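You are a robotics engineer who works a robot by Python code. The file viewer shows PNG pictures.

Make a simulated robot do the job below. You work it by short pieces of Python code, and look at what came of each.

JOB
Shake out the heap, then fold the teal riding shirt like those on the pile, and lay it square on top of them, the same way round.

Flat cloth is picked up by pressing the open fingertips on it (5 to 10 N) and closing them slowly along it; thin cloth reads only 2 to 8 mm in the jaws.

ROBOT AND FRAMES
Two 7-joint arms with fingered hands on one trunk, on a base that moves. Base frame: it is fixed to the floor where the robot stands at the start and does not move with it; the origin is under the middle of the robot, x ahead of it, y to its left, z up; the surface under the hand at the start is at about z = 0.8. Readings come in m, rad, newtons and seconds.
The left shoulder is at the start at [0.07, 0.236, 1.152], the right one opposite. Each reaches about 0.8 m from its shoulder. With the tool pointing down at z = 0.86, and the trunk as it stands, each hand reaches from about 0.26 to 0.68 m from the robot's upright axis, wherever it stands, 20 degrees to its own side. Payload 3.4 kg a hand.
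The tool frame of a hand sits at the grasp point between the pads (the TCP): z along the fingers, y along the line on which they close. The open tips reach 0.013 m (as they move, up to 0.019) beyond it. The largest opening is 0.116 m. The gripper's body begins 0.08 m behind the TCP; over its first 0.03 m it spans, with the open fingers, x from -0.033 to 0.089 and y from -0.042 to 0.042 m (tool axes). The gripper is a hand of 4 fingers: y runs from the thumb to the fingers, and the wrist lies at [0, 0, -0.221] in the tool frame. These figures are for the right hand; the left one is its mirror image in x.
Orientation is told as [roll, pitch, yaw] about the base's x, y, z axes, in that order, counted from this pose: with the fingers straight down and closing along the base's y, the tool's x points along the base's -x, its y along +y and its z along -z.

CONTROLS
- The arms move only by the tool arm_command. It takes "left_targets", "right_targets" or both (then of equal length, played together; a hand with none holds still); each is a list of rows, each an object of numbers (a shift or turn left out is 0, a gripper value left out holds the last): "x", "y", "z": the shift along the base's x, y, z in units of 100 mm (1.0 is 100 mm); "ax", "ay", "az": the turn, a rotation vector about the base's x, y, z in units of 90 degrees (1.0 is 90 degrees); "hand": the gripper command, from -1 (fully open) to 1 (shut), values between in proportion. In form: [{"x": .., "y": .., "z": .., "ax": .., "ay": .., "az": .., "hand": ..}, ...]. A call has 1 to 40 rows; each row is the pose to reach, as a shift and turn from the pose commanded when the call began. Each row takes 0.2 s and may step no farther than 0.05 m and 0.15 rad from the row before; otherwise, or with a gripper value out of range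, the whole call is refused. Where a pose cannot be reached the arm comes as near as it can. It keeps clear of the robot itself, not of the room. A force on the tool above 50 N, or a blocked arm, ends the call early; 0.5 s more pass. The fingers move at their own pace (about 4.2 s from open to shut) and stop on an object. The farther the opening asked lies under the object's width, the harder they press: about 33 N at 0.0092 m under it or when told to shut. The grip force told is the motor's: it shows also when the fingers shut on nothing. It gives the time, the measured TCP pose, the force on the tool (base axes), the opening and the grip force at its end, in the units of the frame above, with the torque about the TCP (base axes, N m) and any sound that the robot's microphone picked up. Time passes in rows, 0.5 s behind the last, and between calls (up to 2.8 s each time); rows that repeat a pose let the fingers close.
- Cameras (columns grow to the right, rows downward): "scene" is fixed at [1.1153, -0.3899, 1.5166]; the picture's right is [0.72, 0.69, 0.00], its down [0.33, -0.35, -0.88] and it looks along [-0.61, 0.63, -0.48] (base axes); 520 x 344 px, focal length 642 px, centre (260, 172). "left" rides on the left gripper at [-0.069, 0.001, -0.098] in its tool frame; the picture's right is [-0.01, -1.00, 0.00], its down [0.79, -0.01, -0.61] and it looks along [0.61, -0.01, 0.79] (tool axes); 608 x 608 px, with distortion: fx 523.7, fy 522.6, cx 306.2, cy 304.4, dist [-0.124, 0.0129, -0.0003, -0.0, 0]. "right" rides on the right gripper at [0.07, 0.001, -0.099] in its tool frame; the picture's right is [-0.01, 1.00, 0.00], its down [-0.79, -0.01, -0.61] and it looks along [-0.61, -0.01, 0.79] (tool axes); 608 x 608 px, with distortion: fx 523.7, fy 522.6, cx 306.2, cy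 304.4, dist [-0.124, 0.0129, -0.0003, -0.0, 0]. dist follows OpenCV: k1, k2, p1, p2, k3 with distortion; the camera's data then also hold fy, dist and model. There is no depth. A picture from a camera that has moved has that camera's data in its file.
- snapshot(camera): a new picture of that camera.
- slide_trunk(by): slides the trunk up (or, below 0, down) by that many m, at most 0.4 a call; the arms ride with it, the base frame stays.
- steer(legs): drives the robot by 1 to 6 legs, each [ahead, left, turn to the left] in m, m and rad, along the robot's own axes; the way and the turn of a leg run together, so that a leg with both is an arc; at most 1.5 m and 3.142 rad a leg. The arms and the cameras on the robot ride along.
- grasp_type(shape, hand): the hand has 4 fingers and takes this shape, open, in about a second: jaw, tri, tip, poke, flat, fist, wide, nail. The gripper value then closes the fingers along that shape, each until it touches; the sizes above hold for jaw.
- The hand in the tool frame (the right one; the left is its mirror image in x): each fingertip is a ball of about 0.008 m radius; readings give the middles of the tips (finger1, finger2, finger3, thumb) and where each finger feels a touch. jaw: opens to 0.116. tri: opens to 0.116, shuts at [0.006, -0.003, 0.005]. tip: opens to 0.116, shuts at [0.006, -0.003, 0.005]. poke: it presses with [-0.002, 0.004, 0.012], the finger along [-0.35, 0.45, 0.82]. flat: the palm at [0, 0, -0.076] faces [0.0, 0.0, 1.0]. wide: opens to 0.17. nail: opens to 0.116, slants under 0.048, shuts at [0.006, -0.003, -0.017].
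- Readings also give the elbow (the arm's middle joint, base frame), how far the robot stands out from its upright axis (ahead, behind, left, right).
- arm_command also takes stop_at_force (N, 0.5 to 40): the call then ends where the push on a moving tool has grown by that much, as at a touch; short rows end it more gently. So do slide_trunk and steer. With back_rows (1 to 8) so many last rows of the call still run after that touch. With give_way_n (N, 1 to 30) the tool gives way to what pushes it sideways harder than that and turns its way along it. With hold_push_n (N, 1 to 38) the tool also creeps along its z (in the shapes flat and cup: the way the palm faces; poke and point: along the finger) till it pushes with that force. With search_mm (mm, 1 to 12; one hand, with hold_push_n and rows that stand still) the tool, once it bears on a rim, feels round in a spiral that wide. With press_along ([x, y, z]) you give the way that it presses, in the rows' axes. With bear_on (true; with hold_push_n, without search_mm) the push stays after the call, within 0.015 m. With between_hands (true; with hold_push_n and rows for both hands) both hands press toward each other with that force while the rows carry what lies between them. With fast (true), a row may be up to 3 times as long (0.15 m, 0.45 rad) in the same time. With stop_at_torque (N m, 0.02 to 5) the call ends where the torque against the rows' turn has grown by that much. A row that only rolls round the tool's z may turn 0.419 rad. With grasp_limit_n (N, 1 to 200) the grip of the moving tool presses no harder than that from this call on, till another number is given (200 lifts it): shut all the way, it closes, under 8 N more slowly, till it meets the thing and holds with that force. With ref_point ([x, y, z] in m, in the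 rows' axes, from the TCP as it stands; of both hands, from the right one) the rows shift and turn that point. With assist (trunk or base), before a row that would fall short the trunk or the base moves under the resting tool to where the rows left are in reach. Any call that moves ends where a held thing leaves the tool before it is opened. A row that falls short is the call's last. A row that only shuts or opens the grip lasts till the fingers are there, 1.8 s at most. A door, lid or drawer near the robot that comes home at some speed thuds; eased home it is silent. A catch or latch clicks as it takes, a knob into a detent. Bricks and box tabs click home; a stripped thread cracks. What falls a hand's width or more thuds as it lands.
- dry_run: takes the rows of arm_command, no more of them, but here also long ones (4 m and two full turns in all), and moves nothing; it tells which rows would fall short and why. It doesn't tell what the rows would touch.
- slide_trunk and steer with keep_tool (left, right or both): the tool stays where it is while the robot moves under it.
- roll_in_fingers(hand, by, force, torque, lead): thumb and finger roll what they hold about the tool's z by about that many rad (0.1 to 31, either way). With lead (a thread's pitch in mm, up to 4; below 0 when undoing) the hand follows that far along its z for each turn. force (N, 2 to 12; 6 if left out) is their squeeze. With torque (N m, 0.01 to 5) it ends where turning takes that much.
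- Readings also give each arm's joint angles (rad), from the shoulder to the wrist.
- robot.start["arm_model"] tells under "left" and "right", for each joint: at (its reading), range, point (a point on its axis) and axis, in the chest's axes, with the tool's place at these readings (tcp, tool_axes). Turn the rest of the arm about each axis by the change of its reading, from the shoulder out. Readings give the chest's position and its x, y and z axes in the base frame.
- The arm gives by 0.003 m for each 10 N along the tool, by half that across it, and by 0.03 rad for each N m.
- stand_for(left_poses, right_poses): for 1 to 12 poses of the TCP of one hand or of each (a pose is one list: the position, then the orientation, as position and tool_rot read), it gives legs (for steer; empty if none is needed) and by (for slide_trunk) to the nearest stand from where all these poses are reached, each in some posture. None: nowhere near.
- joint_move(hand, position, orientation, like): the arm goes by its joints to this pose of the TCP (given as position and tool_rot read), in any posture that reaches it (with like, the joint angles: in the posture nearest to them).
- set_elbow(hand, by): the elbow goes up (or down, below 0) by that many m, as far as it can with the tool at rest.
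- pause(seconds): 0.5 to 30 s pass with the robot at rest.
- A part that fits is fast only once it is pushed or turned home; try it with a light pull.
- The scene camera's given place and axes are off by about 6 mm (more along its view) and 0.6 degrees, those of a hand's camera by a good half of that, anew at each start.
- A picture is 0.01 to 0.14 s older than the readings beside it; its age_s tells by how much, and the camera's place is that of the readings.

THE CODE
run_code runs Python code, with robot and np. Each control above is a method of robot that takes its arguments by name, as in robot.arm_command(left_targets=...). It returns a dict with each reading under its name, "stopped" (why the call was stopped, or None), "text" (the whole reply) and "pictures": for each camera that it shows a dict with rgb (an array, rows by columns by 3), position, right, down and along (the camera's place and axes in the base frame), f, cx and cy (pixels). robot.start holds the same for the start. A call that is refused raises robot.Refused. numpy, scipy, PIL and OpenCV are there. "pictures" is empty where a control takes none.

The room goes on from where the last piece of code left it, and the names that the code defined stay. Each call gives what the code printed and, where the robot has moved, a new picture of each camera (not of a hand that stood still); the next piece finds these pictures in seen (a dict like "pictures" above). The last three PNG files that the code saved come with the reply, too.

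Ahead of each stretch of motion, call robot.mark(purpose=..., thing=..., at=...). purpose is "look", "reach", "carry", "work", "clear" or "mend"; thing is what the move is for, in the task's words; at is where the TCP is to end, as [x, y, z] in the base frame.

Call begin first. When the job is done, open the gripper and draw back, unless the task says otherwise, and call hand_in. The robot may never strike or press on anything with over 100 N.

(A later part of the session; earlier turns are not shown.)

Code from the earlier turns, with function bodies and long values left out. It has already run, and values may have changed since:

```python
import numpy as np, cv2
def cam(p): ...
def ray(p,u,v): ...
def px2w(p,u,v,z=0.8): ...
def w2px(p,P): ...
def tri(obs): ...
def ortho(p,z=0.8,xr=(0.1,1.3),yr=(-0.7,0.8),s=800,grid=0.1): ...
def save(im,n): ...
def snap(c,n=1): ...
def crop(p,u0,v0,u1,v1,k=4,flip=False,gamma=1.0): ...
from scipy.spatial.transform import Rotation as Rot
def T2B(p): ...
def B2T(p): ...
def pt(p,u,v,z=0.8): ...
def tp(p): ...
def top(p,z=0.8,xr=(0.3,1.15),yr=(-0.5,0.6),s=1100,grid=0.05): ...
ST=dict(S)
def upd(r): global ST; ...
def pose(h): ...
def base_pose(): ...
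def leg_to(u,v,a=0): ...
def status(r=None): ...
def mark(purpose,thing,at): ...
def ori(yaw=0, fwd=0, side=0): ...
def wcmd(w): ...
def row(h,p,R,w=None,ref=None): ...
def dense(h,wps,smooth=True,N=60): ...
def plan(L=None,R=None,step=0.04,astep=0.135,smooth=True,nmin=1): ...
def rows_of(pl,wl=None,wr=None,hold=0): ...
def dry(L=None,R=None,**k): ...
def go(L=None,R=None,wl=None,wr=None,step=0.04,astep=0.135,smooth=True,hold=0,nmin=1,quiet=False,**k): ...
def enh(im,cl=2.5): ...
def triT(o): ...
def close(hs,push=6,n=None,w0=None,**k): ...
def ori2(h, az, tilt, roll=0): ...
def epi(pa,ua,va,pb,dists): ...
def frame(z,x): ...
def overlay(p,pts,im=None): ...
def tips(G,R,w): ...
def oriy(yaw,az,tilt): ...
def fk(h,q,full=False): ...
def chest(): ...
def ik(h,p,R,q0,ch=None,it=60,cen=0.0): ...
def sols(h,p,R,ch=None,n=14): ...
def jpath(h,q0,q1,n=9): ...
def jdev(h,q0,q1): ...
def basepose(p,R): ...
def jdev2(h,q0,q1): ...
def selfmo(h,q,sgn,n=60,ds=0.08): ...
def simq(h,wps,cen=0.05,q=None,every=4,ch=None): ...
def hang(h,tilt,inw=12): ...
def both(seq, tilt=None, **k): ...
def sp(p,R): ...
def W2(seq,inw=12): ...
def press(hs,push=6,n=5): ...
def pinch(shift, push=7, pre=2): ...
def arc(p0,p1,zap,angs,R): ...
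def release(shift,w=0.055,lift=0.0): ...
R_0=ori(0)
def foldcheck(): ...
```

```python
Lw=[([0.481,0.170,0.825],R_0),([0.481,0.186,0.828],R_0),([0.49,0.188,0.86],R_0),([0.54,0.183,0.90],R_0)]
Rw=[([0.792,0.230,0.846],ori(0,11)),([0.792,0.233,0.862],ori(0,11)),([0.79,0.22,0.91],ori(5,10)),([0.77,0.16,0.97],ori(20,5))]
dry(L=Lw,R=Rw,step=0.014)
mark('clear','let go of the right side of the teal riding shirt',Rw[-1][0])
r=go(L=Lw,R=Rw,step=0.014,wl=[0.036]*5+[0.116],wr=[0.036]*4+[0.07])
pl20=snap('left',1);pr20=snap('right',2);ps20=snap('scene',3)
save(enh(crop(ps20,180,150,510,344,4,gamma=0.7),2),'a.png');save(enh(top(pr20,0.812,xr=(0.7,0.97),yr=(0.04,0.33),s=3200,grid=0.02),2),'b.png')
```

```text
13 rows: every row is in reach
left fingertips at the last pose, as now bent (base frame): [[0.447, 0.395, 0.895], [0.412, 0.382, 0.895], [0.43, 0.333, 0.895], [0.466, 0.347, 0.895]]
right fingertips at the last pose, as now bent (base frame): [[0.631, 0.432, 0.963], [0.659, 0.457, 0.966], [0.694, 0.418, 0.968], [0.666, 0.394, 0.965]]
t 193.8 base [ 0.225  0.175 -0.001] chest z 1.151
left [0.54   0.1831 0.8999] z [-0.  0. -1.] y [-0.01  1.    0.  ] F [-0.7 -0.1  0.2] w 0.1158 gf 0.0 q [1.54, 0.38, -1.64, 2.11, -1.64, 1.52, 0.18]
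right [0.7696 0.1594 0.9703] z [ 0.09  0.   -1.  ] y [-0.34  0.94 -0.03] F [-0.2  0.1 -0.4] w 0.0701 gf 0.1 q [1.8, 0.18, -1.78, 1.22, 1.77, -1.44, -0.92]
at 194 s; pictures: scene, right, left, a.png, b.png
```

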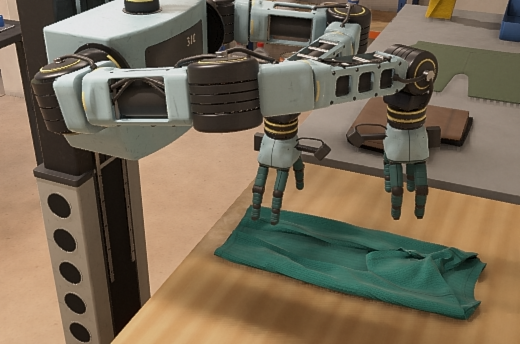

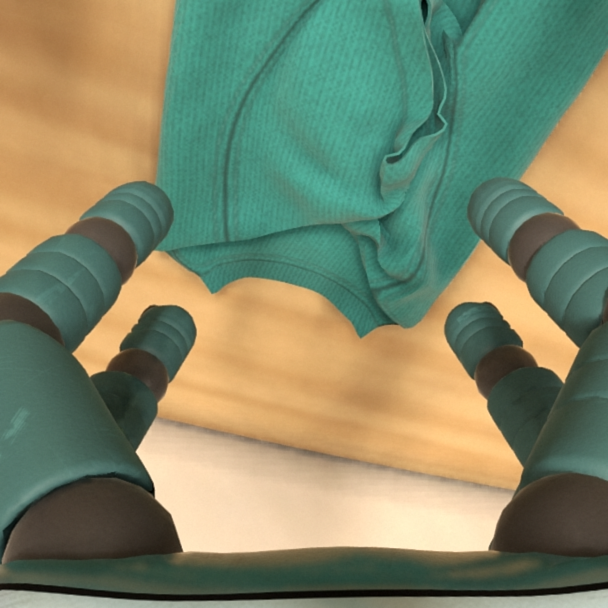

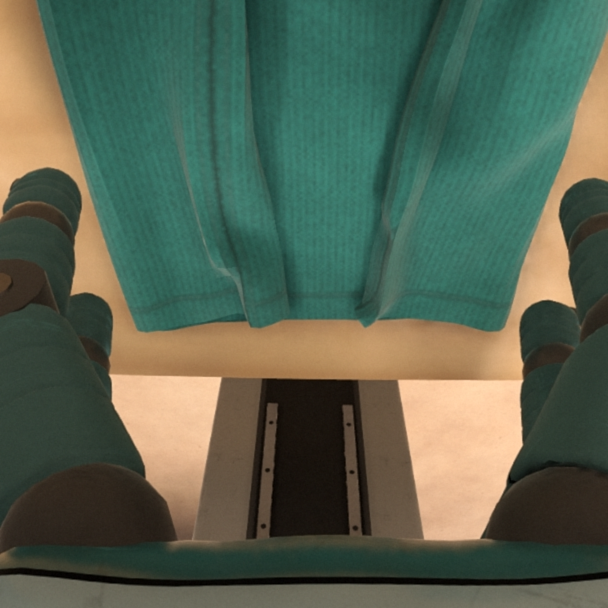

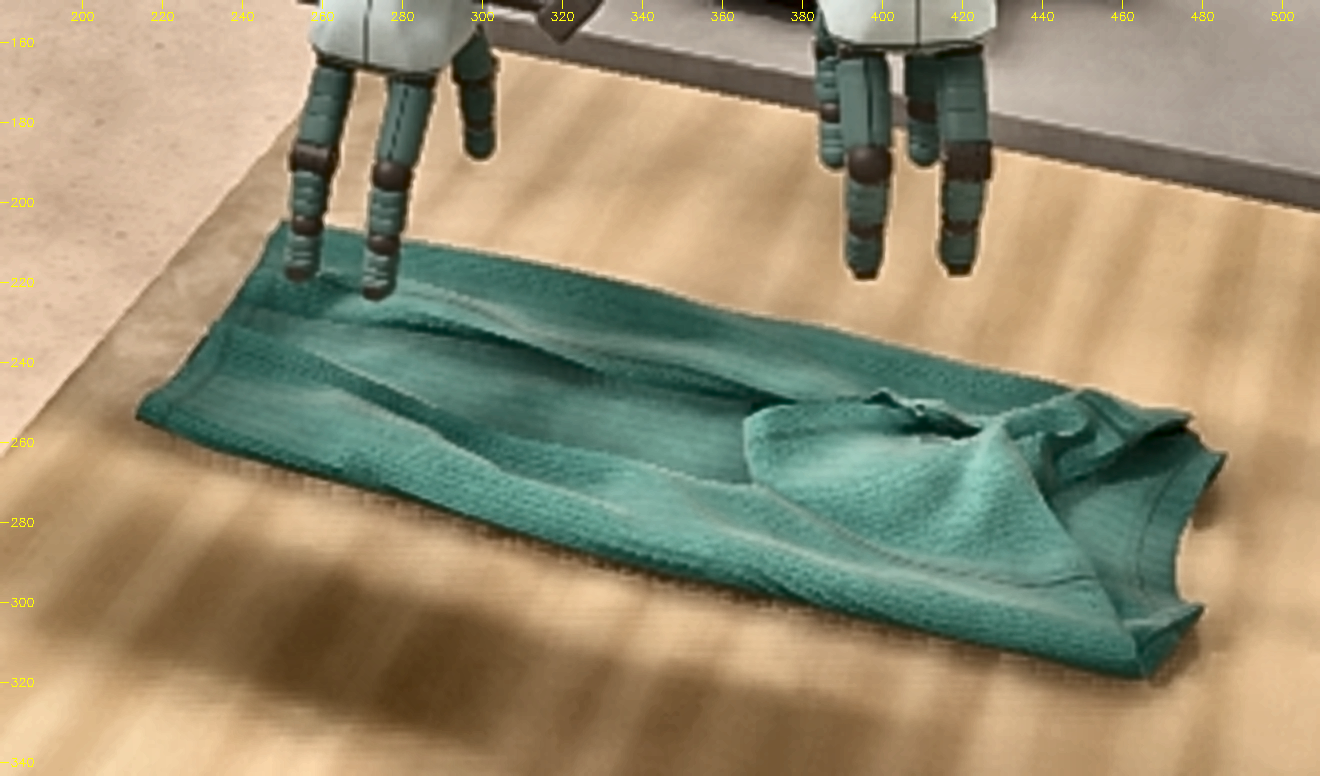

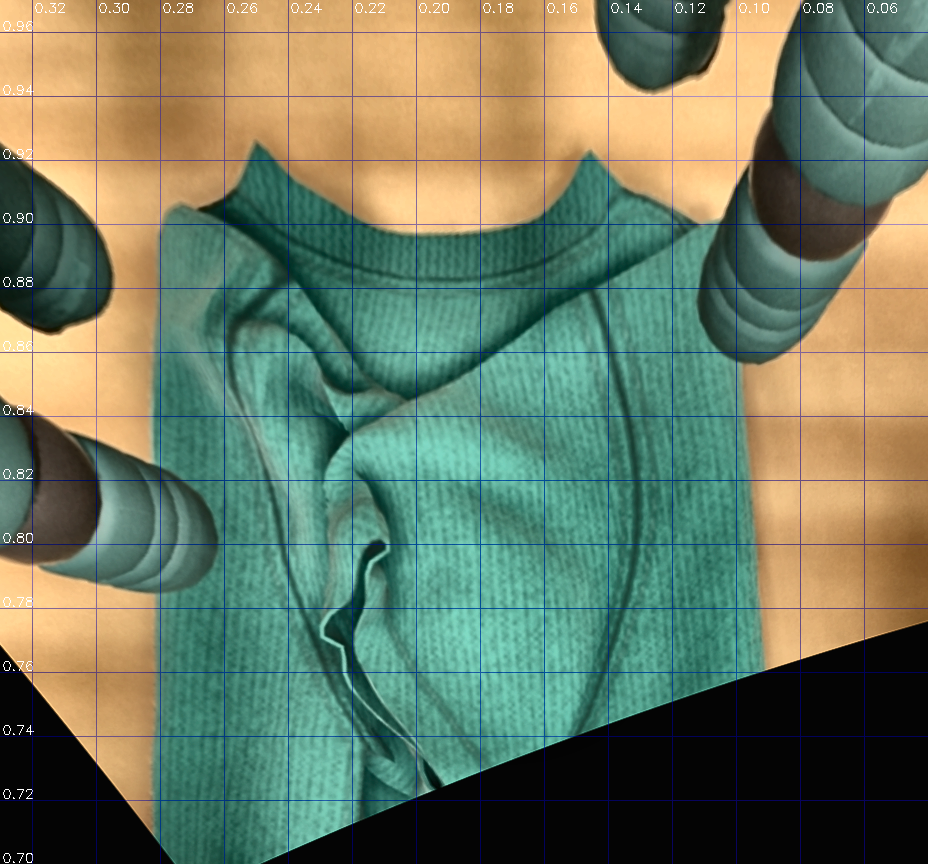

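```python
print('hem',[np.round(pt(pl20,*q,0.806),3).tolist() for q in[(138,331),(320,320),(503,331),(40,0),(590,60)]],'edge',[np.round(pt(pl20,*q,0.8),3).tolist() for q in[(120,375),(320,379),(515,380)]])
print('scene',[np.round(pt(ps20,*q,0.806),3).tolist() for q in[(213,253),(249,204)]],np.round(pt(ps20,200,246,0.8),3))
Lw=[([0.56,0.185,0.822],R_0),([0.478,0.185,0.822],R_0)]
dry(L=Lw);simq('left',Lw)
# the half fold and later poses
def o2(h,fwd,inw=0): return Rot.from_rotvec([0,-np.radians(fwd),0]).as_matrix()@ori(90,0,inw if h=='right' else -inw)
for nm,ub,u,z,f in(('pinch',0.225,0.80,0.815,0),('apex',0.225,0.66,0.99,15),('end',0.0,0.38,0.84,45),('regrip',0.0,0.385,0.812,55),('over pile',0.2,0.88,1.08,55),('on pile',0.2,0.70,0.88,55)):
    ch=(np.array([ub+0.002,0.18,1.151]),np.eye(3))
    for h,s,q0 in(('left',1,[1.4,0.2,-1.6,1.3,-1.7,1.4,1.2]),('right',-1,[1.6,0.2,-1.8,1.2,1.6,-1.3,-2.0])):
        q,e=ik(h,[u,0.19+s*0.065,z],o2(h,f),q0,ch=ch,cen=0.2);print(nm,h,np.round(q,2),round(e,4))
```

```text
hem [[0.446, 0.264, 0.806], [0.454, 0.175, 0.806], [0.448, 0.086, 0.806], [0.592, 0.274, 0.806], [0.575, 0.082, 0.806]] edge [[0.409, 0.282, 0.8], [0.408, 0.174, 0.8], [0.408, 0.067, 0.8]]
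scene [[0.444, 0.101, 0.806], [0.436, 0.285, 0.806]] [0.407 0.118 0.8  ]
5 rows: every row is in reach
left fingertips at the last pose, as now bent (base frame): [[0.375, 0.412, 0.817], [0.339, 0.398, 0.817], [0.386, 0.275, 0.817], [0.421, 0.289, 0.817]]
left [0.55 0.18 0.87] [ 1.51  0.38 -1.71  2.06 -1.7   1.45  0.12] 0.0
left [0.48 0.18 0.82] [ 1.44  0.33 -1.86  2.22 -1.88  1.39  0.37] 0.0
pinch left [ 1.39  0.19 -1.66  0.92 -1.64  1.37  0.75] 0.0
pinch right [ 1.35  0.11 -1.58  0.85  1.42 -1.41 -2.39] 0.0001
apex left [ 1.87  0.62 -1.7   2.04 -1.59  1.46  1.43] 0.0
apex right [ 1.86  0.53 -1.69  1.99  1.55 -1.47 -1.68] 0.0
end left [ 1.55  0.43 -2.2   2.38 -2.74  1.59  2.19] 0.0002
end right [ 1.37  0.43 -2.04  2.32  0.35 -1.68 -1.09] 0.0001
regrip left [ 1.57  0.19 -2.43  2.27 -2.86  1.67  2.48] 0.0062
regrip right [ 1.02  0.49 -1.96  2.21 -0.13 -1.74 -1.25] 0.0001
over pile left [ 1.84  0.43 -1.76  1.5  -2.23  1.11  1.29] 0.0
over pile right [ 1.76  0.37 -1.65  1.45  0.85 -1.18 -1.88] 0.0
on pile left [ 1.59  0.52 -2.09  2.14 -2.82  1.41  1.99] 0.0001
on pile right [ 1.33  0.52 -1.84  2.09  0.23 -1.5  -1.35] 0.0
at 194 s; pictures: scene
```

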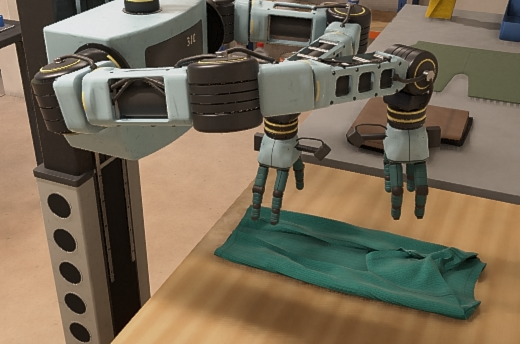

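```python
for zc in(1.151,1.05,0.98):
  for nm,ub,u,z,f,inw in(('regrip',-0.05,0.385,0.812,55,8),('regrip',-0.15,0.385,0.812,55,8),('regrip',-0.15,0.385,0.812,45,12),('over pile',0.2,0.88,1.08,55,8),('on pile',0.2,0.70,0.88,50,8),('on pile',0.13,0.70,0.88,50,8)):
    ch=(np.array([ub+0.002,0.18,zc]),np.eye(3))
    q,e=ik('left',[u,0.19+0.065,z],o2('left',f,inw),[1.4,0.2,-1.6,1.3,-1.7,1.4,1.2],ch=ch,cen=0.2);print(zc,nm,ub,f,np.round(q,2),round(e,4),np.round(ch[0]+fk('left',q,True)[2][3],2))
```

```text
1.151 regrip -0.05 55 [ 1.64  0.36 -2.47  2.23 -2.86  1.39  2.41] 0.0733 [0.28 0.49 1.15]
1.151 regrip -0.15 55 [ 1.42  0.56 -2.12  1.93 -2.86  1.1   2.01] 0.0714 [0.16 0.54 1.1 ]
1.151 regrip -0.15 45 [ 1.11  0.71 -1.66  1.91 -2.84  0.98  1.53] 0.0001 [0.12 0.57 1.05]
1.151 over pile 0.2 55 [ 1.76  0.53 -1.66  1.55 -2.22  1.    1.19] 0.0 [0.52 0.53 1.2 ]
1.151 on pile 0.2 50 [ 1.38  0.73 -1.84  2.17 -2.84  1.23  1.72] 0.0001 [0.49 0.58 1.1 ]
1.151 on pile 0.13 50 [ 1.37  0.66 -1.76  1.92 -2.74  1.07  1.59] 0.0001 [0.43 0.56 1.1 ]
1.05 regrip -0.05 55 [ 1.62  0.68 -2.09  2.45 -2.86  1.44  1.99] 0.0159 [0.25 0.57 1.05]
1.05 regrip -0.15 55 [ 1.44  0.72 -1.82  2.12 -2.84  1.2   1.7 ] 0.0001 [0.14 0.57 1.01]
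1.05 regrip -0.15 45 [ 1.39  0.78 -1.66  2.08 -2.56  1.1   1.48] 0.0001 [0.13 0.59 1.01]
1.05 over pile 0.2 55 [ 1.92  0.48 -1.58  1.42 -2.    1.1   1.01] 0.0 [0.51 0.51 1.14]
1.05 on pile 0.2 50 [ 1.64  0.77 -1.74  2.28 -2.5   1.3   1.63] 0.0001 [0.49 0.58 1.06]
1.05 on pile 0.13 50 [ 1.61  0.7  -1.71  2.01 -2.45  1.16  1.49] 0.0001 [0.43 0.57 1.06]
0.98 regrip -0.05 55 [ 1.73  0.75 -1.9   2.51 -2.65  1.47  1.87] 0.0089 [0.24 0.58 1.01]
0.98 regrip -0.15 55 [ 1.61  0.75 -1.76  2.19 -2.62  1.24  1.62] 0.0001 [0.14 0.58 0.98]
0.98 regrip -0.15 45 [ 1.58  0.79 -1.63  2.12 -2.34  1.16  1.43] 0.0001 [0.13 0.59 0.98]
0.98 over pile 0.2 55 [ 2.02  0.4  -1.53  1.24 -1.88  1.17  0.86] 0.0 [0.51 0.49 1.1 ]
0.98 on pile 0.2 50 [ 1.82  0.78 -1.66  2.28 -2.25  1.33  1.56] 0.0001 [0.48 0.59 1.03]
0.98 on pile 0.13 50 [ 1.77  0.71 -1.65  2.01 -2.25  1.21  1.4 ] 0.0 [0.42 0.57 1.02]
at 194 s; pictures: none, as the robot has not moved
```

```python
mark('reach','lower end of the teal riding shirt',[0.56,0.182,0.822])
r=go(L=[([0.556,0.182,0.86],R_0),([0.56,0.182,0.829],R_0)],R=[([0.77,0.11,0.97],ori(55,3)),([0.775,0.08,0.96],ori(90,0))],step=0.02,quiet=True)
mark('work','slide the hem of the teal riding shirt over the table edge',[0.482,0.182,0.82])
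p=pose('left')[0]
rows=[{}]*5+rows_of(plan(L=[([0.482,0.182,p[2]],R_0)],step=0.009))['left_targets']
r=upd(robot.arm_command(left_targets=rows,hold_push_n=4));status(r)
ps21=snap('scene',3);save(enh(crop(ps21,150,150,480,344,4,gamma=0.7),2),'a.png')
```

```text
t 199.8 base [ 0.225  0.175 -0.001] chest z 1.1512
left [0.4823 0.1822 0.8169] z [ 0. -0. -1.] y [-0.  1. -0.] F [1.6 0.  3.8] w 0.1152 gf 0.1 q [1.38, 0.33, -1.83, 2.2, -1.92, 1.42, 0.36]
right [0.7753 0.0793 0.9601] z [ 0.  0. -1.] y [-1.  0. -0.] F [-0.2  0.3 -0.3] w 0.0701 gf 0.1 q [1.75, 0.37, -1.74, 1.26, 1.76, -1.52, -2.27]
at 200 s; pictures: scene, right, left, a.png
```

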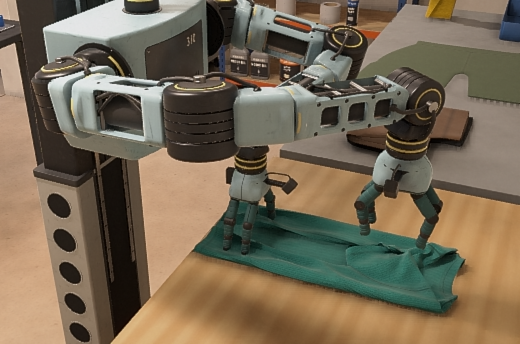

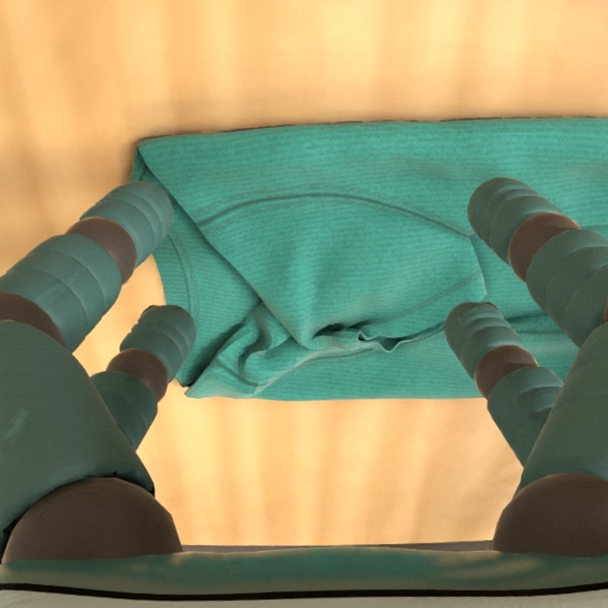

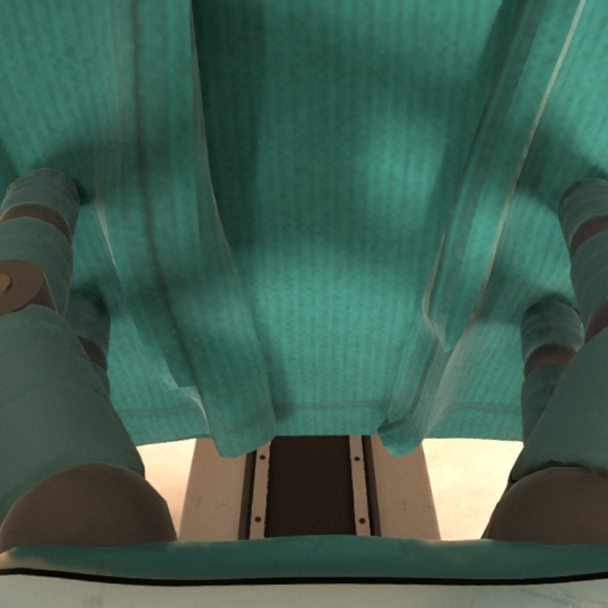

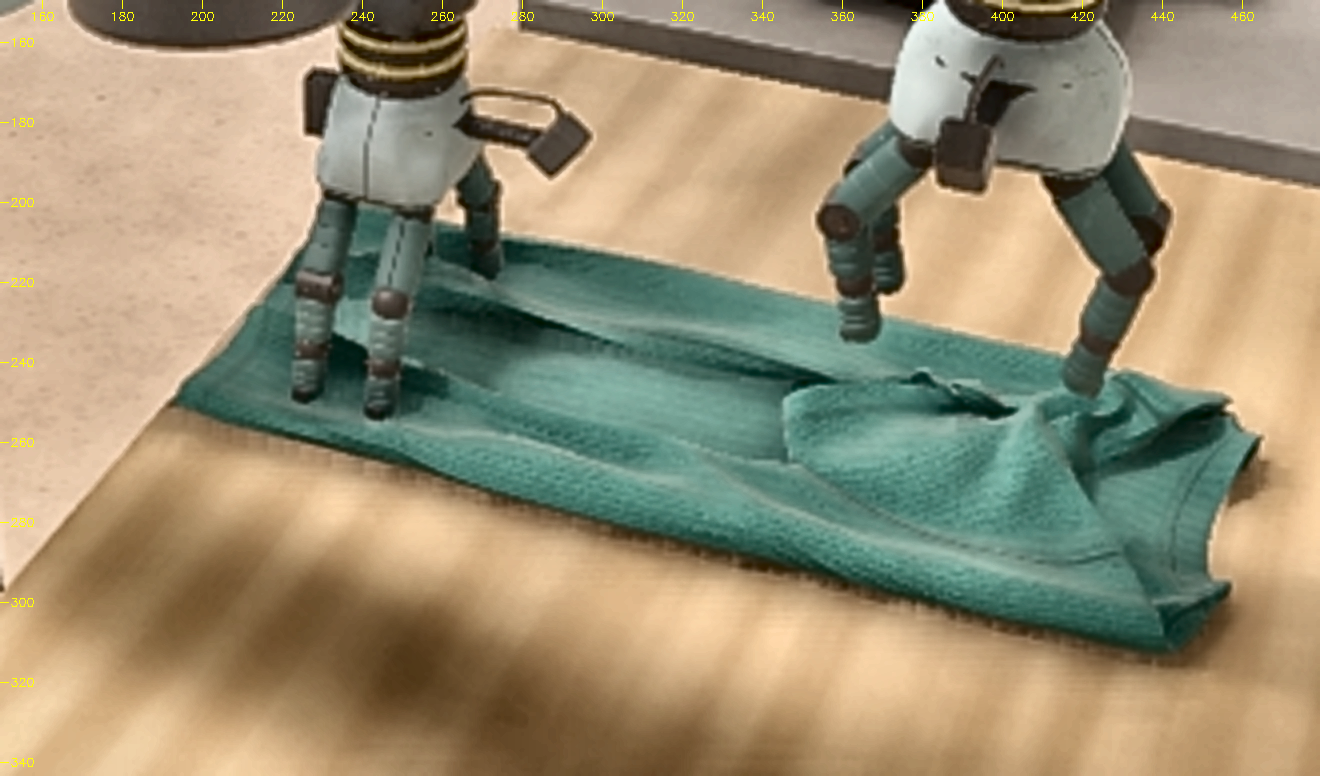

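```python
pl21=snap('left',1)
print('hem',[np.round(pt(pl21,*q,0.803),3).tolist() for q in[(150,441),(315,434),(500,440)]])
print('scene',[np.round(pt(ps21,*q,0.806),3).tolist() for q in[(192,249),(464,259),(457,297)]],[np.round(pt(ps20,*q,0.806),3).tolist() for q in[(213,253),(485,263),(480,301)]])
p=pose('left')[0];dry(L=[([0.447,0.182,p[2]],R_0)],step=0.009);simq('left',[([0.447,0.182,p[2]],R_0)]);
```

```text
hem [[0.408, 0.235, 0.803], [0.413, 0.178, 0.803], [0.409, 0.114, 0.803]]
scene [[0.402, 0.097, 0.806], [0.878, 0.262, 0.806], [0.881, 0.148, 0.806]] [[0.444, 0.101, 0.806], [0.915, 0.265, 0.806], [0.918, 0.152, 0.806]]
4 rows: every row is in reach
left fingertips at the last pose, as now bent (base frame): [[0.346, 0.399, 0.811], [0.311, 0.385, 0.812], [0.358, 0.262, 0.81], [0.393, 0.276, 0.811]]
left [0.45 0.18 0.82] [ 1.37  0.29 -1.86  2.27 -1.95  1.43  0.47] 0.0
at 200 s; pictures: scene
```

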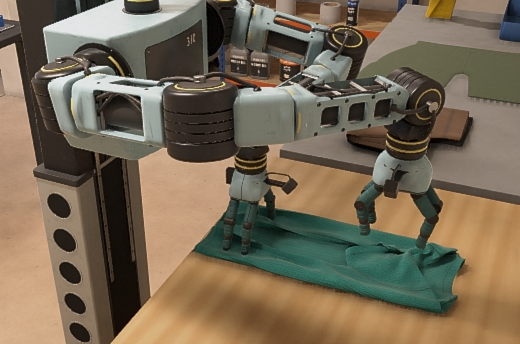

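```python
mark('work','slide the hem of the teal riding shirt over the table edge',[0.445,0.182,0.817])
rows=[{}]+rows_of(plan(L=[([0.445,0.182,p[2]],R_0)],step=0.008))['left_targets']
r=upd(robot.arm_command(left_targets=rows,hold_push_n=4));status(r)
ps21=snap('scene',3);pl21=snap('left',1);pr21=snap('right',2)
save(enh(crop(ps21,150,150,480,344,4,gamma=0.7),2),'a.png');save(enh(top(pr21,0.81,xr=(0.62,0.9),yr=(0.04,0.33),s=3200,grid=0.02),2),'b.png')
```

```text
t 201.6 base [ 0.225  0.175 -0.001] chest z 1.1512
left [0.4451 0.1817 0.8169] z [-0. -0. -1.] y [-0.01  1.    0.  ] F [1.4 0.5 3.8] w 0.1155 gf 0.1 q [1.35, 0.28, -1.85, 2.27, -1.96, 1.46, 0.48]
right [0.7755 0.0794 0.9601] z [ 0.  0. -1.] y [-1.  0. -0.] F [-0.6  0.4 -0.2] w 0.0701 gf 0.1 q [1.75, 0.37, -1.74, 1.26, 1.76, -1.52, -2.27]
at 202 s; pictures: scene, left, a.png, b.png
```

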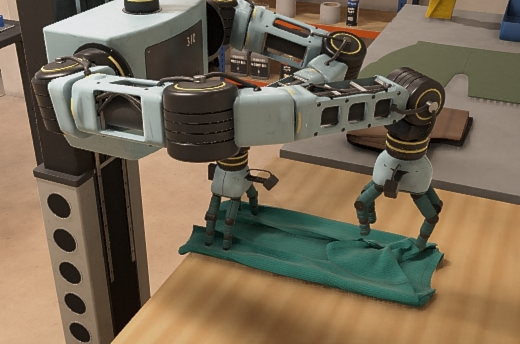

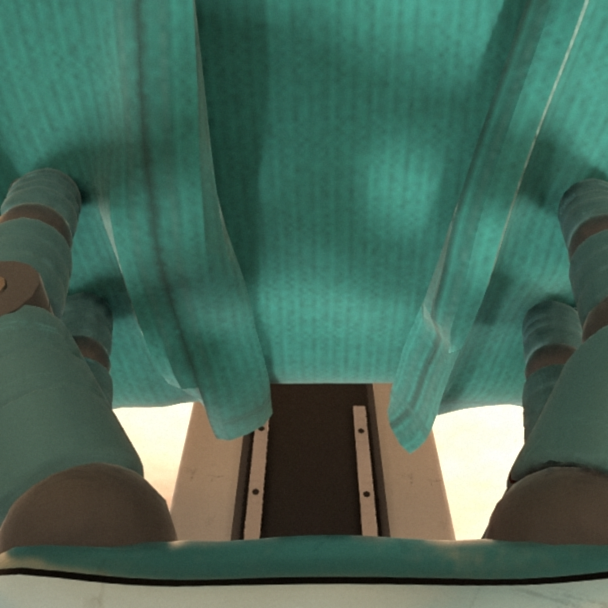

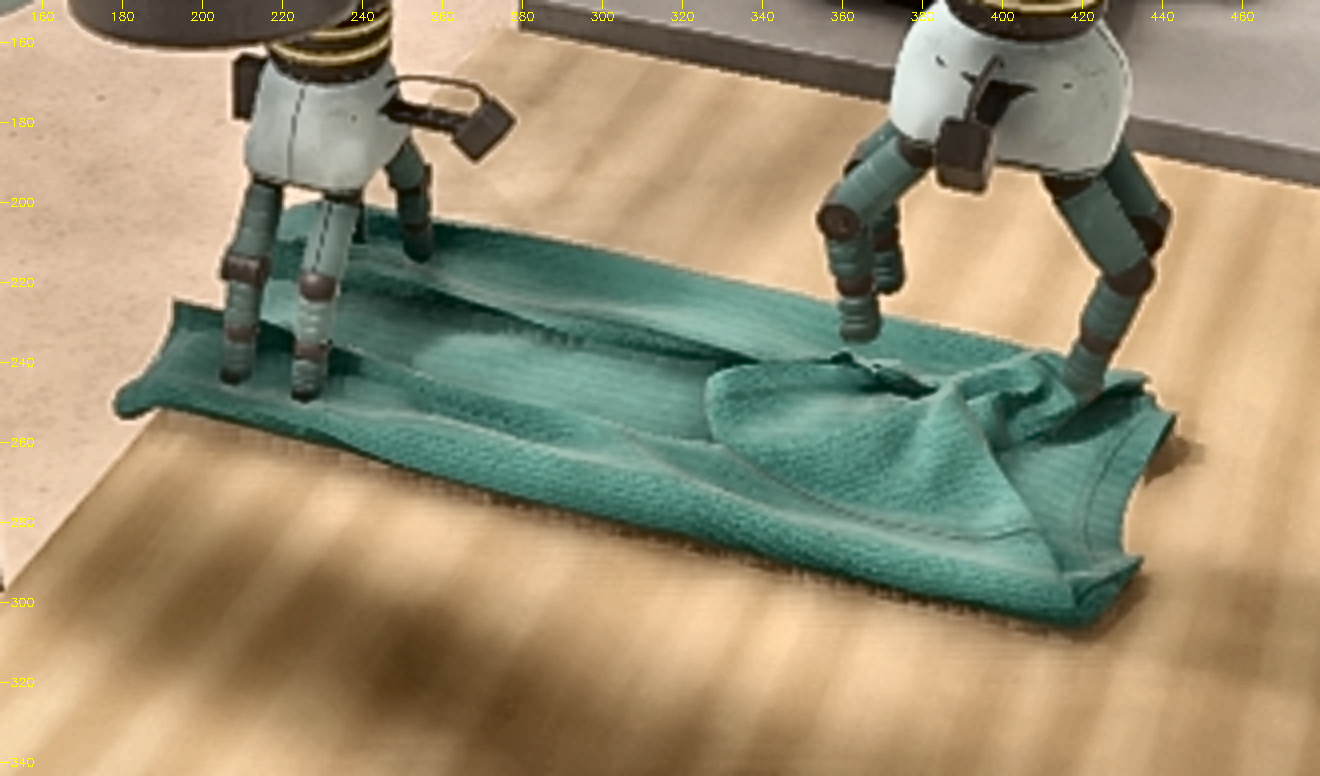

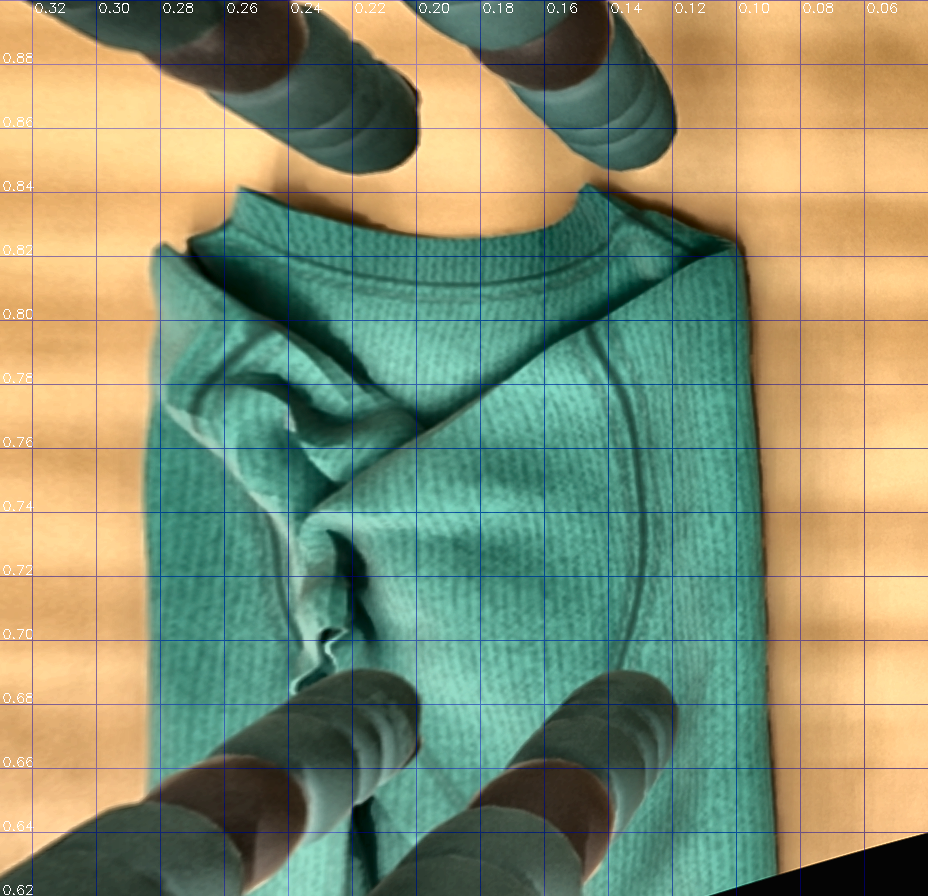

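```python
c,Rc=chest();qL=np.array(ST['left_joint angles'])
pm=[0.52,0.27,0.93]
qm,e=ik('left',pm,R_0,qL,cen=0.1);print(np.round(qm,2),e)
for pe,Re in(([0.77,0.31,0.95],o2('left',0,5)),([0.76,0.33,0.97],o2('left',15,10))):
    qe,e=ik('left',pe,Re,[1.7,0.5,-1.7,1.4,1.6,-1.5,-2.2],cen=0.1);print(np.round(qe,2),e,jdev2('left',qm,qe));jpath('left',qm,qe)
```

```text
[ 1.71  0.74 -1.69  2.4  -1.52  1.48  0.08] 2.9568528151704665e-05
[ 1.62  0.57 -1.59  1.38  1.67 -1.53 -2.32] 2.0954044146104286e-05 (np.float64(0.31378480816173804), np.float64(0.9299905883247218))
    [0.52 0.27 0.93] z [-0.  0. -1.] elbow [0.52 0.57 1.18]
    [0.48 0.18 0.96] z [-0.33 -0.39 -0.86] elbow [0.52 0.57 1.18]
    [0.51 0.1  1.04] z [-0.37 -0.77 -0.52] elbow [0.52 0.56 1.18]
    [0.6  0.05 1.12] z [-0.1  -0.98 -0.18] elbow [0.53 0.56 1.17]
    [0.73 0.07 1.16] z [ 0.35 -0.94 -0.03] elbow [0.53 0.55 1.17]
    [0.85 0.13 1.13] z [ 0.71 -0.68 -0.17] elbow [0.53 0.55 1.17]
    [0.89 0.22 1.05] z [ 0.78 -0.36 -0.51] elbow [0.54 0.54 1.17]
    [0.86 0.28 0.98] z [ 0.5  -0.14 -0.85] elbow [0.54 0.54 1.17]
    [0.77 0.31 0.95] z [ 0.   -0.09 -1.  ] elbow [0.54 0.53 1.16]
[ 1.63  0.84 -1.56  1.77  1.52 -1.32 -2.22] 1.4301978606280698e-05 (np.float64(0.30335863109691863), np.float64(0.9299905883247218))
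    [0.52 0.27 0.93] z [-0.  0. -1.] elbow [0.52 0.57 1.18]
    [0.47 0.19 0.96] z [-0.32 -0.37 -0.87] elbow [0.51 0.58 1.18]
    [0.48 0.12 1.04] z [-0.41 -0.73 -0.56] elbow [0.51 0.58 1.17]
    [0.55 0.08 1.12] z [-0.2  -0.96 -0.22] elbow [0.51 0.58 1.17]
    [0.66 0.08 1.16] z [ 0.2  -0.98 -0.03] elbow [0.51 0.58 1.17]
    [0.77 0.14 1.15] z [ 0.59 -0.81 -0.08] elbow [0.51 0.59 1.17]
    [0.83 0.21 1.09] z [ 0.76 -0.54 -0.36] elbow [0.5  0.59 1.17]
    [0.83 0.28 1.02] z [ 0.64 -0.3  -0.71] elbow [0.5  0.59 1.17]
    [0.76 0.33 0.97] z [ 0.25 -0.17 -0.95] elbow [0.5  0.59 1.16]
at 202 s; pictures: none, as the robot has not moved
```

```python
Lw=[([0.45,0.185,0.87],R_0),([0.60,0.28,0.94],ori(40)),([0.76,0.30,0.94],o2('left',0,4)),([0.808,0.275,0.89],o2('left',0,7))]
Rw=[([0.778,0.08,0.955],ori(90)),([0.785,0.085,0.945],o2('right',0,2)),([0.80,0.10,0.92],o2('right',0,5)),([0.81,0.115,0.89],o2('right',0,7))]
dry(L=Lw+[([0.812,0.250,0.814],o2('left',0,7)),([0.70,0.25,0.98],o2('left',15,10))],R=Rw+[([0.812,0.126,0.814],o2('right',0,7)),([0.70,0.126,0.98],o2('right',15,10))]);simq('left',Lw);simq('right',Rw);
```

```text
23 rows: every row is in reach
left fingertips at the last pose, as now bent (base frame): [[0.499, 0.48, 0.954], [0.511, 0.444, 0.96], [0.631, 0.49, 0.995], [0.619, 0.525, 0.989]]
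right fingertips at the last pose, as now bent (base frame): [[0.578, 0.338, 0.961], [0.563, 0.373, 0.967], [0.64, 0.402, 0.989], [0.655, 0.369, 0.983]]
left [0.45 0.18 0.86] [ 1.44  0.3  -1.77  2.32 -1.83  1.48  0.48] 0.0
left [0.53 0.25 0.92] [ 1.65  0.64 -1.66  2.31 -1.56  1.5   0.54] 0.0
left [0.65 0.29 0.94] [ 1.7   0.72 -1.68  1.95 -1.48  1.49  0.59] 0.0
left [0.75 0.3  0.94] [ 1.68  0.58 -1.69  1.5  -1.43  1.47  0.79] 0.0
left [0.81 0.28 0.89] [ 1.55  0.36 -1.69  1.08 -1.43  1.38  0.7 ] 0.0
right [0.79 0.09 0.94] [ 1.67  0.32 -1.71  1.15  1.74 -1.47 -2.33] 0.0
right [0.81 0.12 0.89] [ 1.53  0.21 -1.66  0.95  1.69 -1.39 -2.42] 0.0
at 202 s; pictures: scene
```

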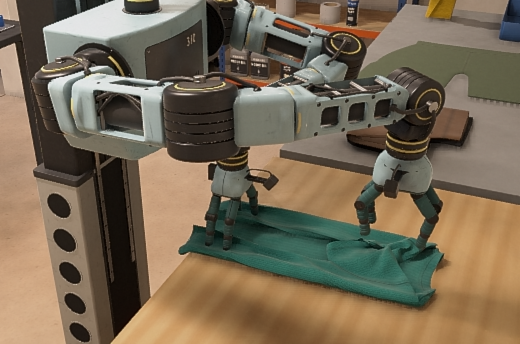

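```python
mark('reach','shoulders of the teal riding shirt',[0.81,0.115,0.89])
r=go(L=Lw,R=Rw,wl=[0.116]*3+[0.05],wr=0.05,step=0.03)
pl22=snap('left',2);pr22=snap('right',2)
k2=dict(xr=(0.72,0.9),yr=(0.06,0.32),s=3400,grid=0.02)
save(np.vstack([enh(top(pl22,0.812,**k2),2),enh(top(pr22,0.812,**k2),2)]),'a.png')
```

```text
t 206.3 base [ 0.225  0.175 -0.001] chest z 1.1521
left [0.8084 0.2761 0.889 ] z [-0.01 -0.12 -0.99] y [-1.    0.01  0.01] F [-0.3  0.8  1.1] w 0.0493 gf 0.0 q [1.46, 0.36, -1.52, 1.08, -1.57, 1.46, 0.71]
right [0.8099 0.1155 0.8902] z [-0.    0.12 -0.99] y [-1.  0.  0.] F [-0.2 -0.2  0.1] w 0.0496 gf 0.0 q [1.57, 0.22, -1.73, 0.98, 1.75, -1.36, -2.41]
at 206 s; pictures: scene, right, left, a.png
```

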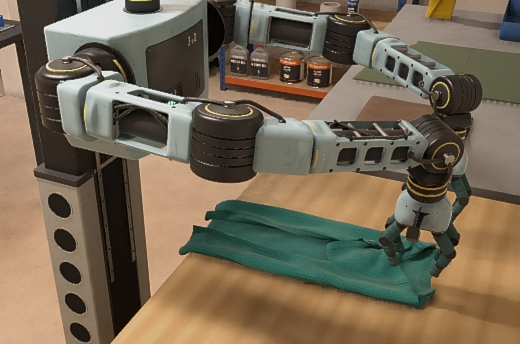

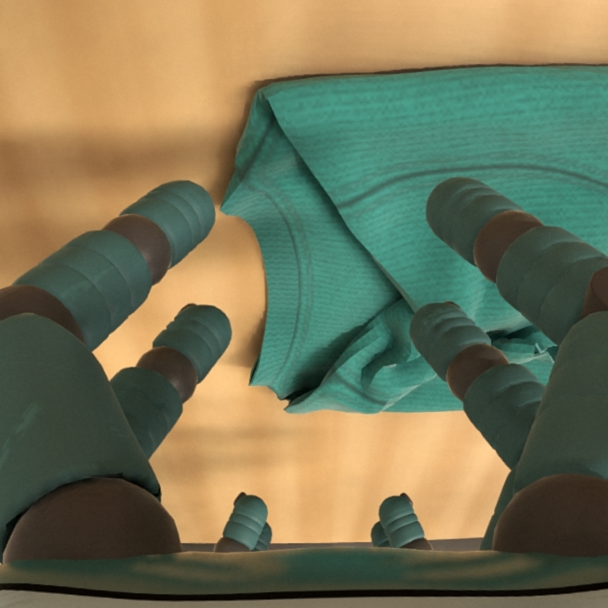

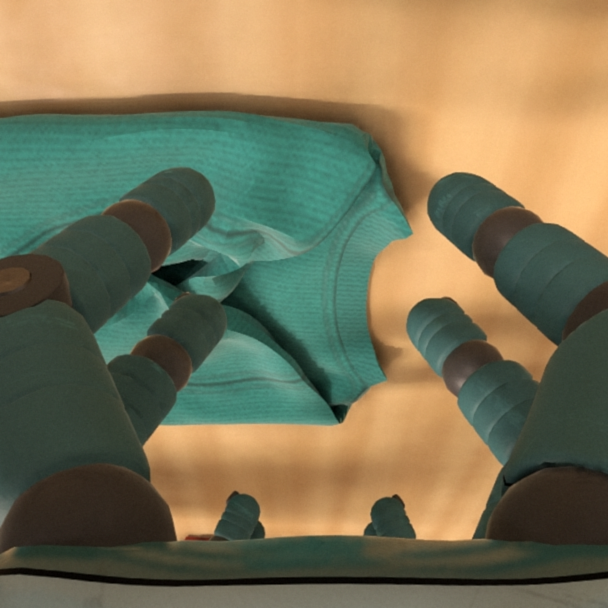

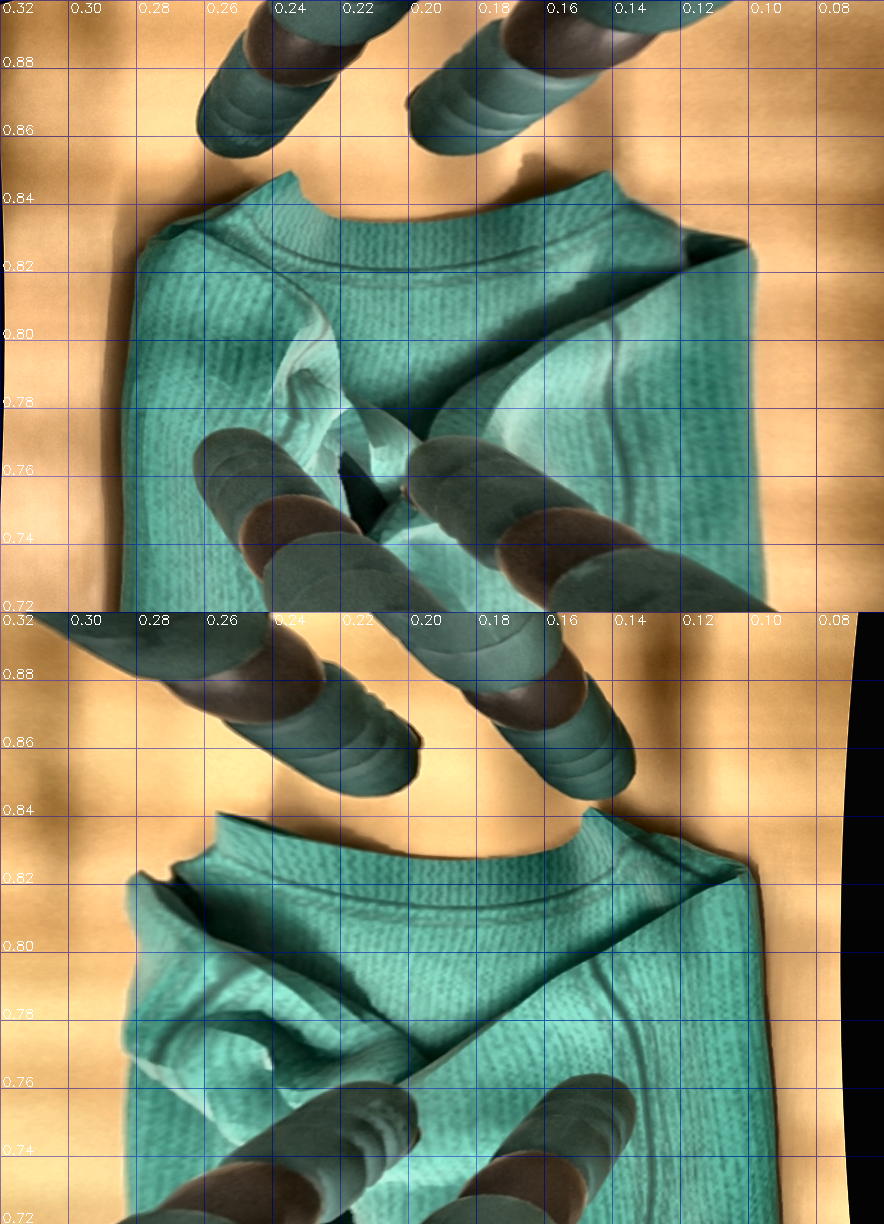

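```python
mark('reach','shoulders of the teal riding shirt',[0.814,0.130,0.82])
r=go(L=[([0.814,0.248,0.855],o2('left',0,11)),([0.814,0.246,0.827],o2('left',0,11))],R=[([0.814,0.128,0.855],o2('right',0,11)),([0.814,0.130,0.827],o2('right',0,11))],wl=0.028,wr=0.028,step=0.018,quiet=True)
r=press(['left','right'],n=6)
```

```text
t 209.6 base [ 0.225  0.175 -0.001] chest z 1.1521
left [0.8137 0.2445 0.8217] z [ 0.   -0.19 -0.98] y [-1.  0. -0.] F [-0.8  0.7  1.9] w 0.0282 gf 0.0 q [1.34, 0.26, -1.53, 0.93, -1.59, 1.3, 0.65]
right [0.8145 0.1314 0.8199] z [-0.    0.19 -0.98] y [-1. -0.  0.] F [-0.9 -0.7  3.9] w 0.0282 gf 0.1 q [1.42, 0.15, -1.7, 0.82, 1.72, -1.23, -2.51]
at 210 s; pictures: scene, right, left
```

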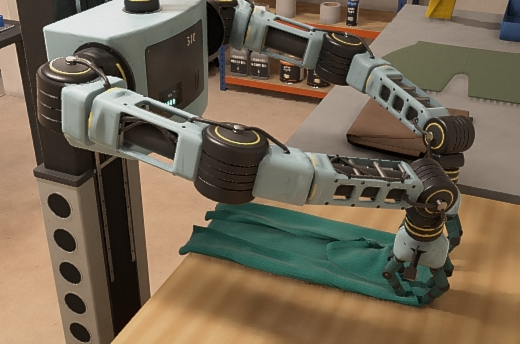

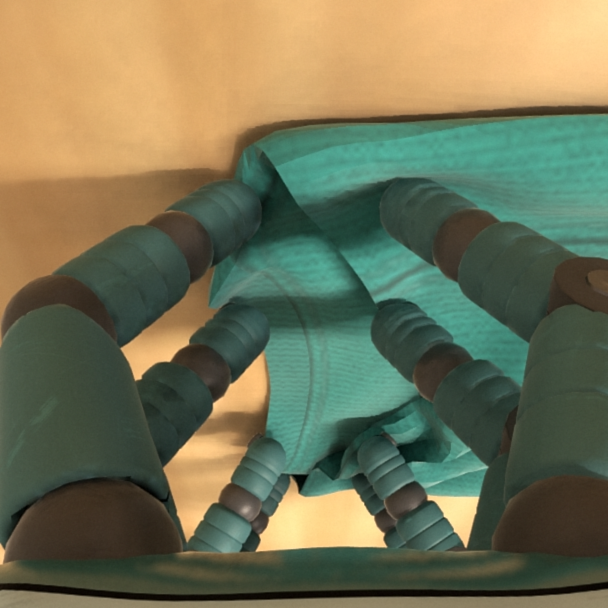

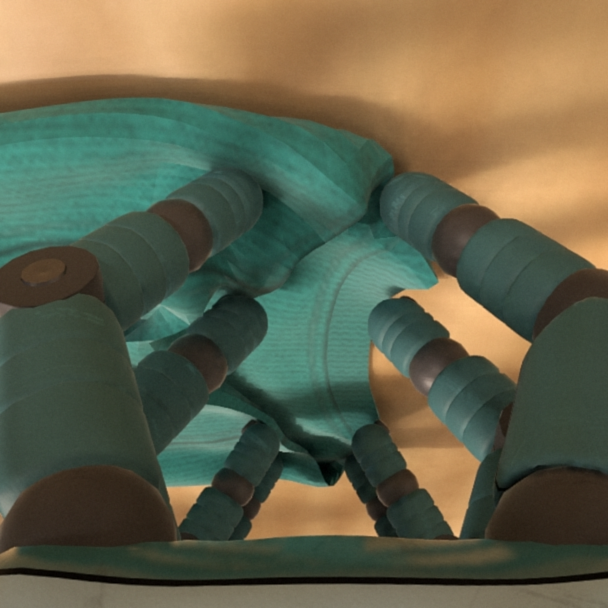

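```python
mark('work','pinch the shoulders of the teal riding shirt',[0.803,0.13,0.818])
r=pinch(dict(left=[-0.011,0,0],right=[-0.011,0,0]),pre=3)
```

```text
t 212.2 base [ 0.225  0.175 -0.001] chest z 1.1521
left [0.8033 0.2434 0.8171] z [ 0.01 -0.19 -0.98] y [-1.    0.   -0.01] F [1.5 0.6 6.4] w 0.0141 gf 32.9 q [1.33, 0.3, -1.54, 1.01, -1.61, 1.28, 0.7]
right [0.8037 0.1321 0.8165] z [ 0.    0.19 -0.98] y [-1. -0. -0.] F [1.6 0.2 6.4] w 0.0134 gf 32.5 q [1.42, 0.2, -1.72, 0.93, 1.7, -1.21, -2.45]
at 212 s; pictures: scene, right, left
```

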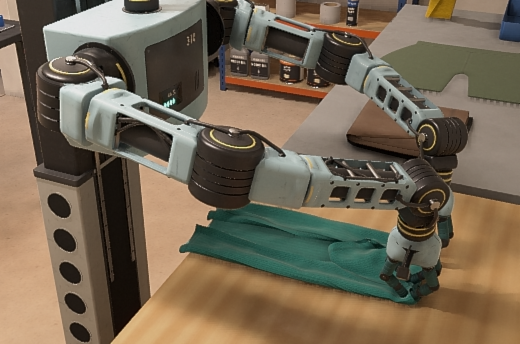

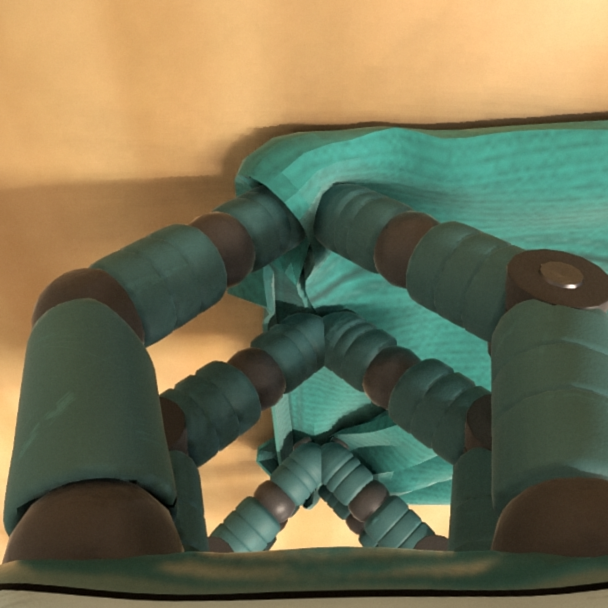

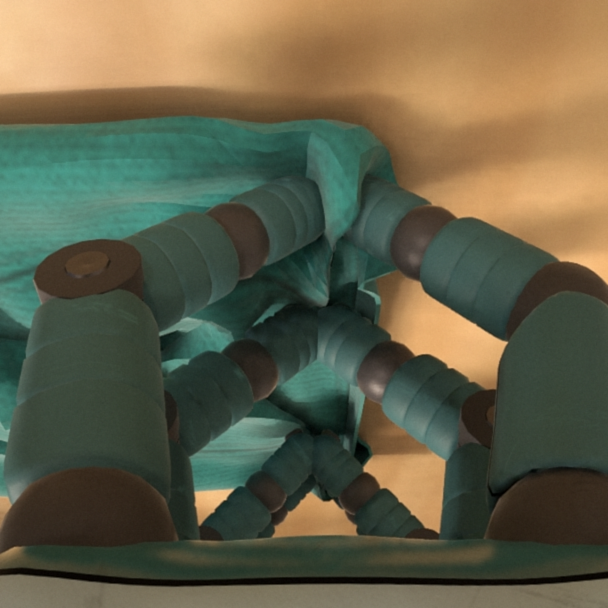

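```python
HS=0.056;VM=0.187
def H2(seq,vm=None):
    vm=VM if vm is None else vm
    return dict(L=[([a[0],vm+HS,a[1]],o2('left',a[2],a[3] if len(a)>3 else 11)) for a in seq],R=[([a[0],vm-HS,a[1]],o2('right',a[2],a[3] if len(a)>3 else 11)) for a in seq])
seq=[(0.595+0.203*np.cos(np.radians(a)),0.81+0.203*np.sin(np.radians(a)),a/5) for a in(15,30,45,60)]
mark('work','fold the teal riding shirt in half',[seq[-1][0],VM-HS,seq[-1][1]])
r=go(**H2(seq),step=0.022)
ps23=snap('scene',3);save(enh(crop(ps23,150,120,480,344,4,gamma=0.7),2),'a.png')
```

```text
t 215.1 base [ 0.225  0.175 -0.001] chest z 1.1522
left [0.6963 0.2434 0.9827] z [ 0.2  -0.19 -0.96] y [-0.98 -0.   -0.21] F [-1.1  0.7 -0.5] w 0.0138 gf 32.4 q [1.58, 0.68, -1.44, 1.93, -1.66, 1.45, 1.23]
right [0.6962 0.1312 0.9828] z [ 0.21  0.2  -0.96] y [-0.98  0.01 -0.21] F [-0.5 -0.5 -0.8] w 0.0134 gf 33.4 q [1.75, 0.61, -1.63, 1.88, 1.58, -1.31, -1.87]
at 216 s; pictures: scene, right, left, a.png
```

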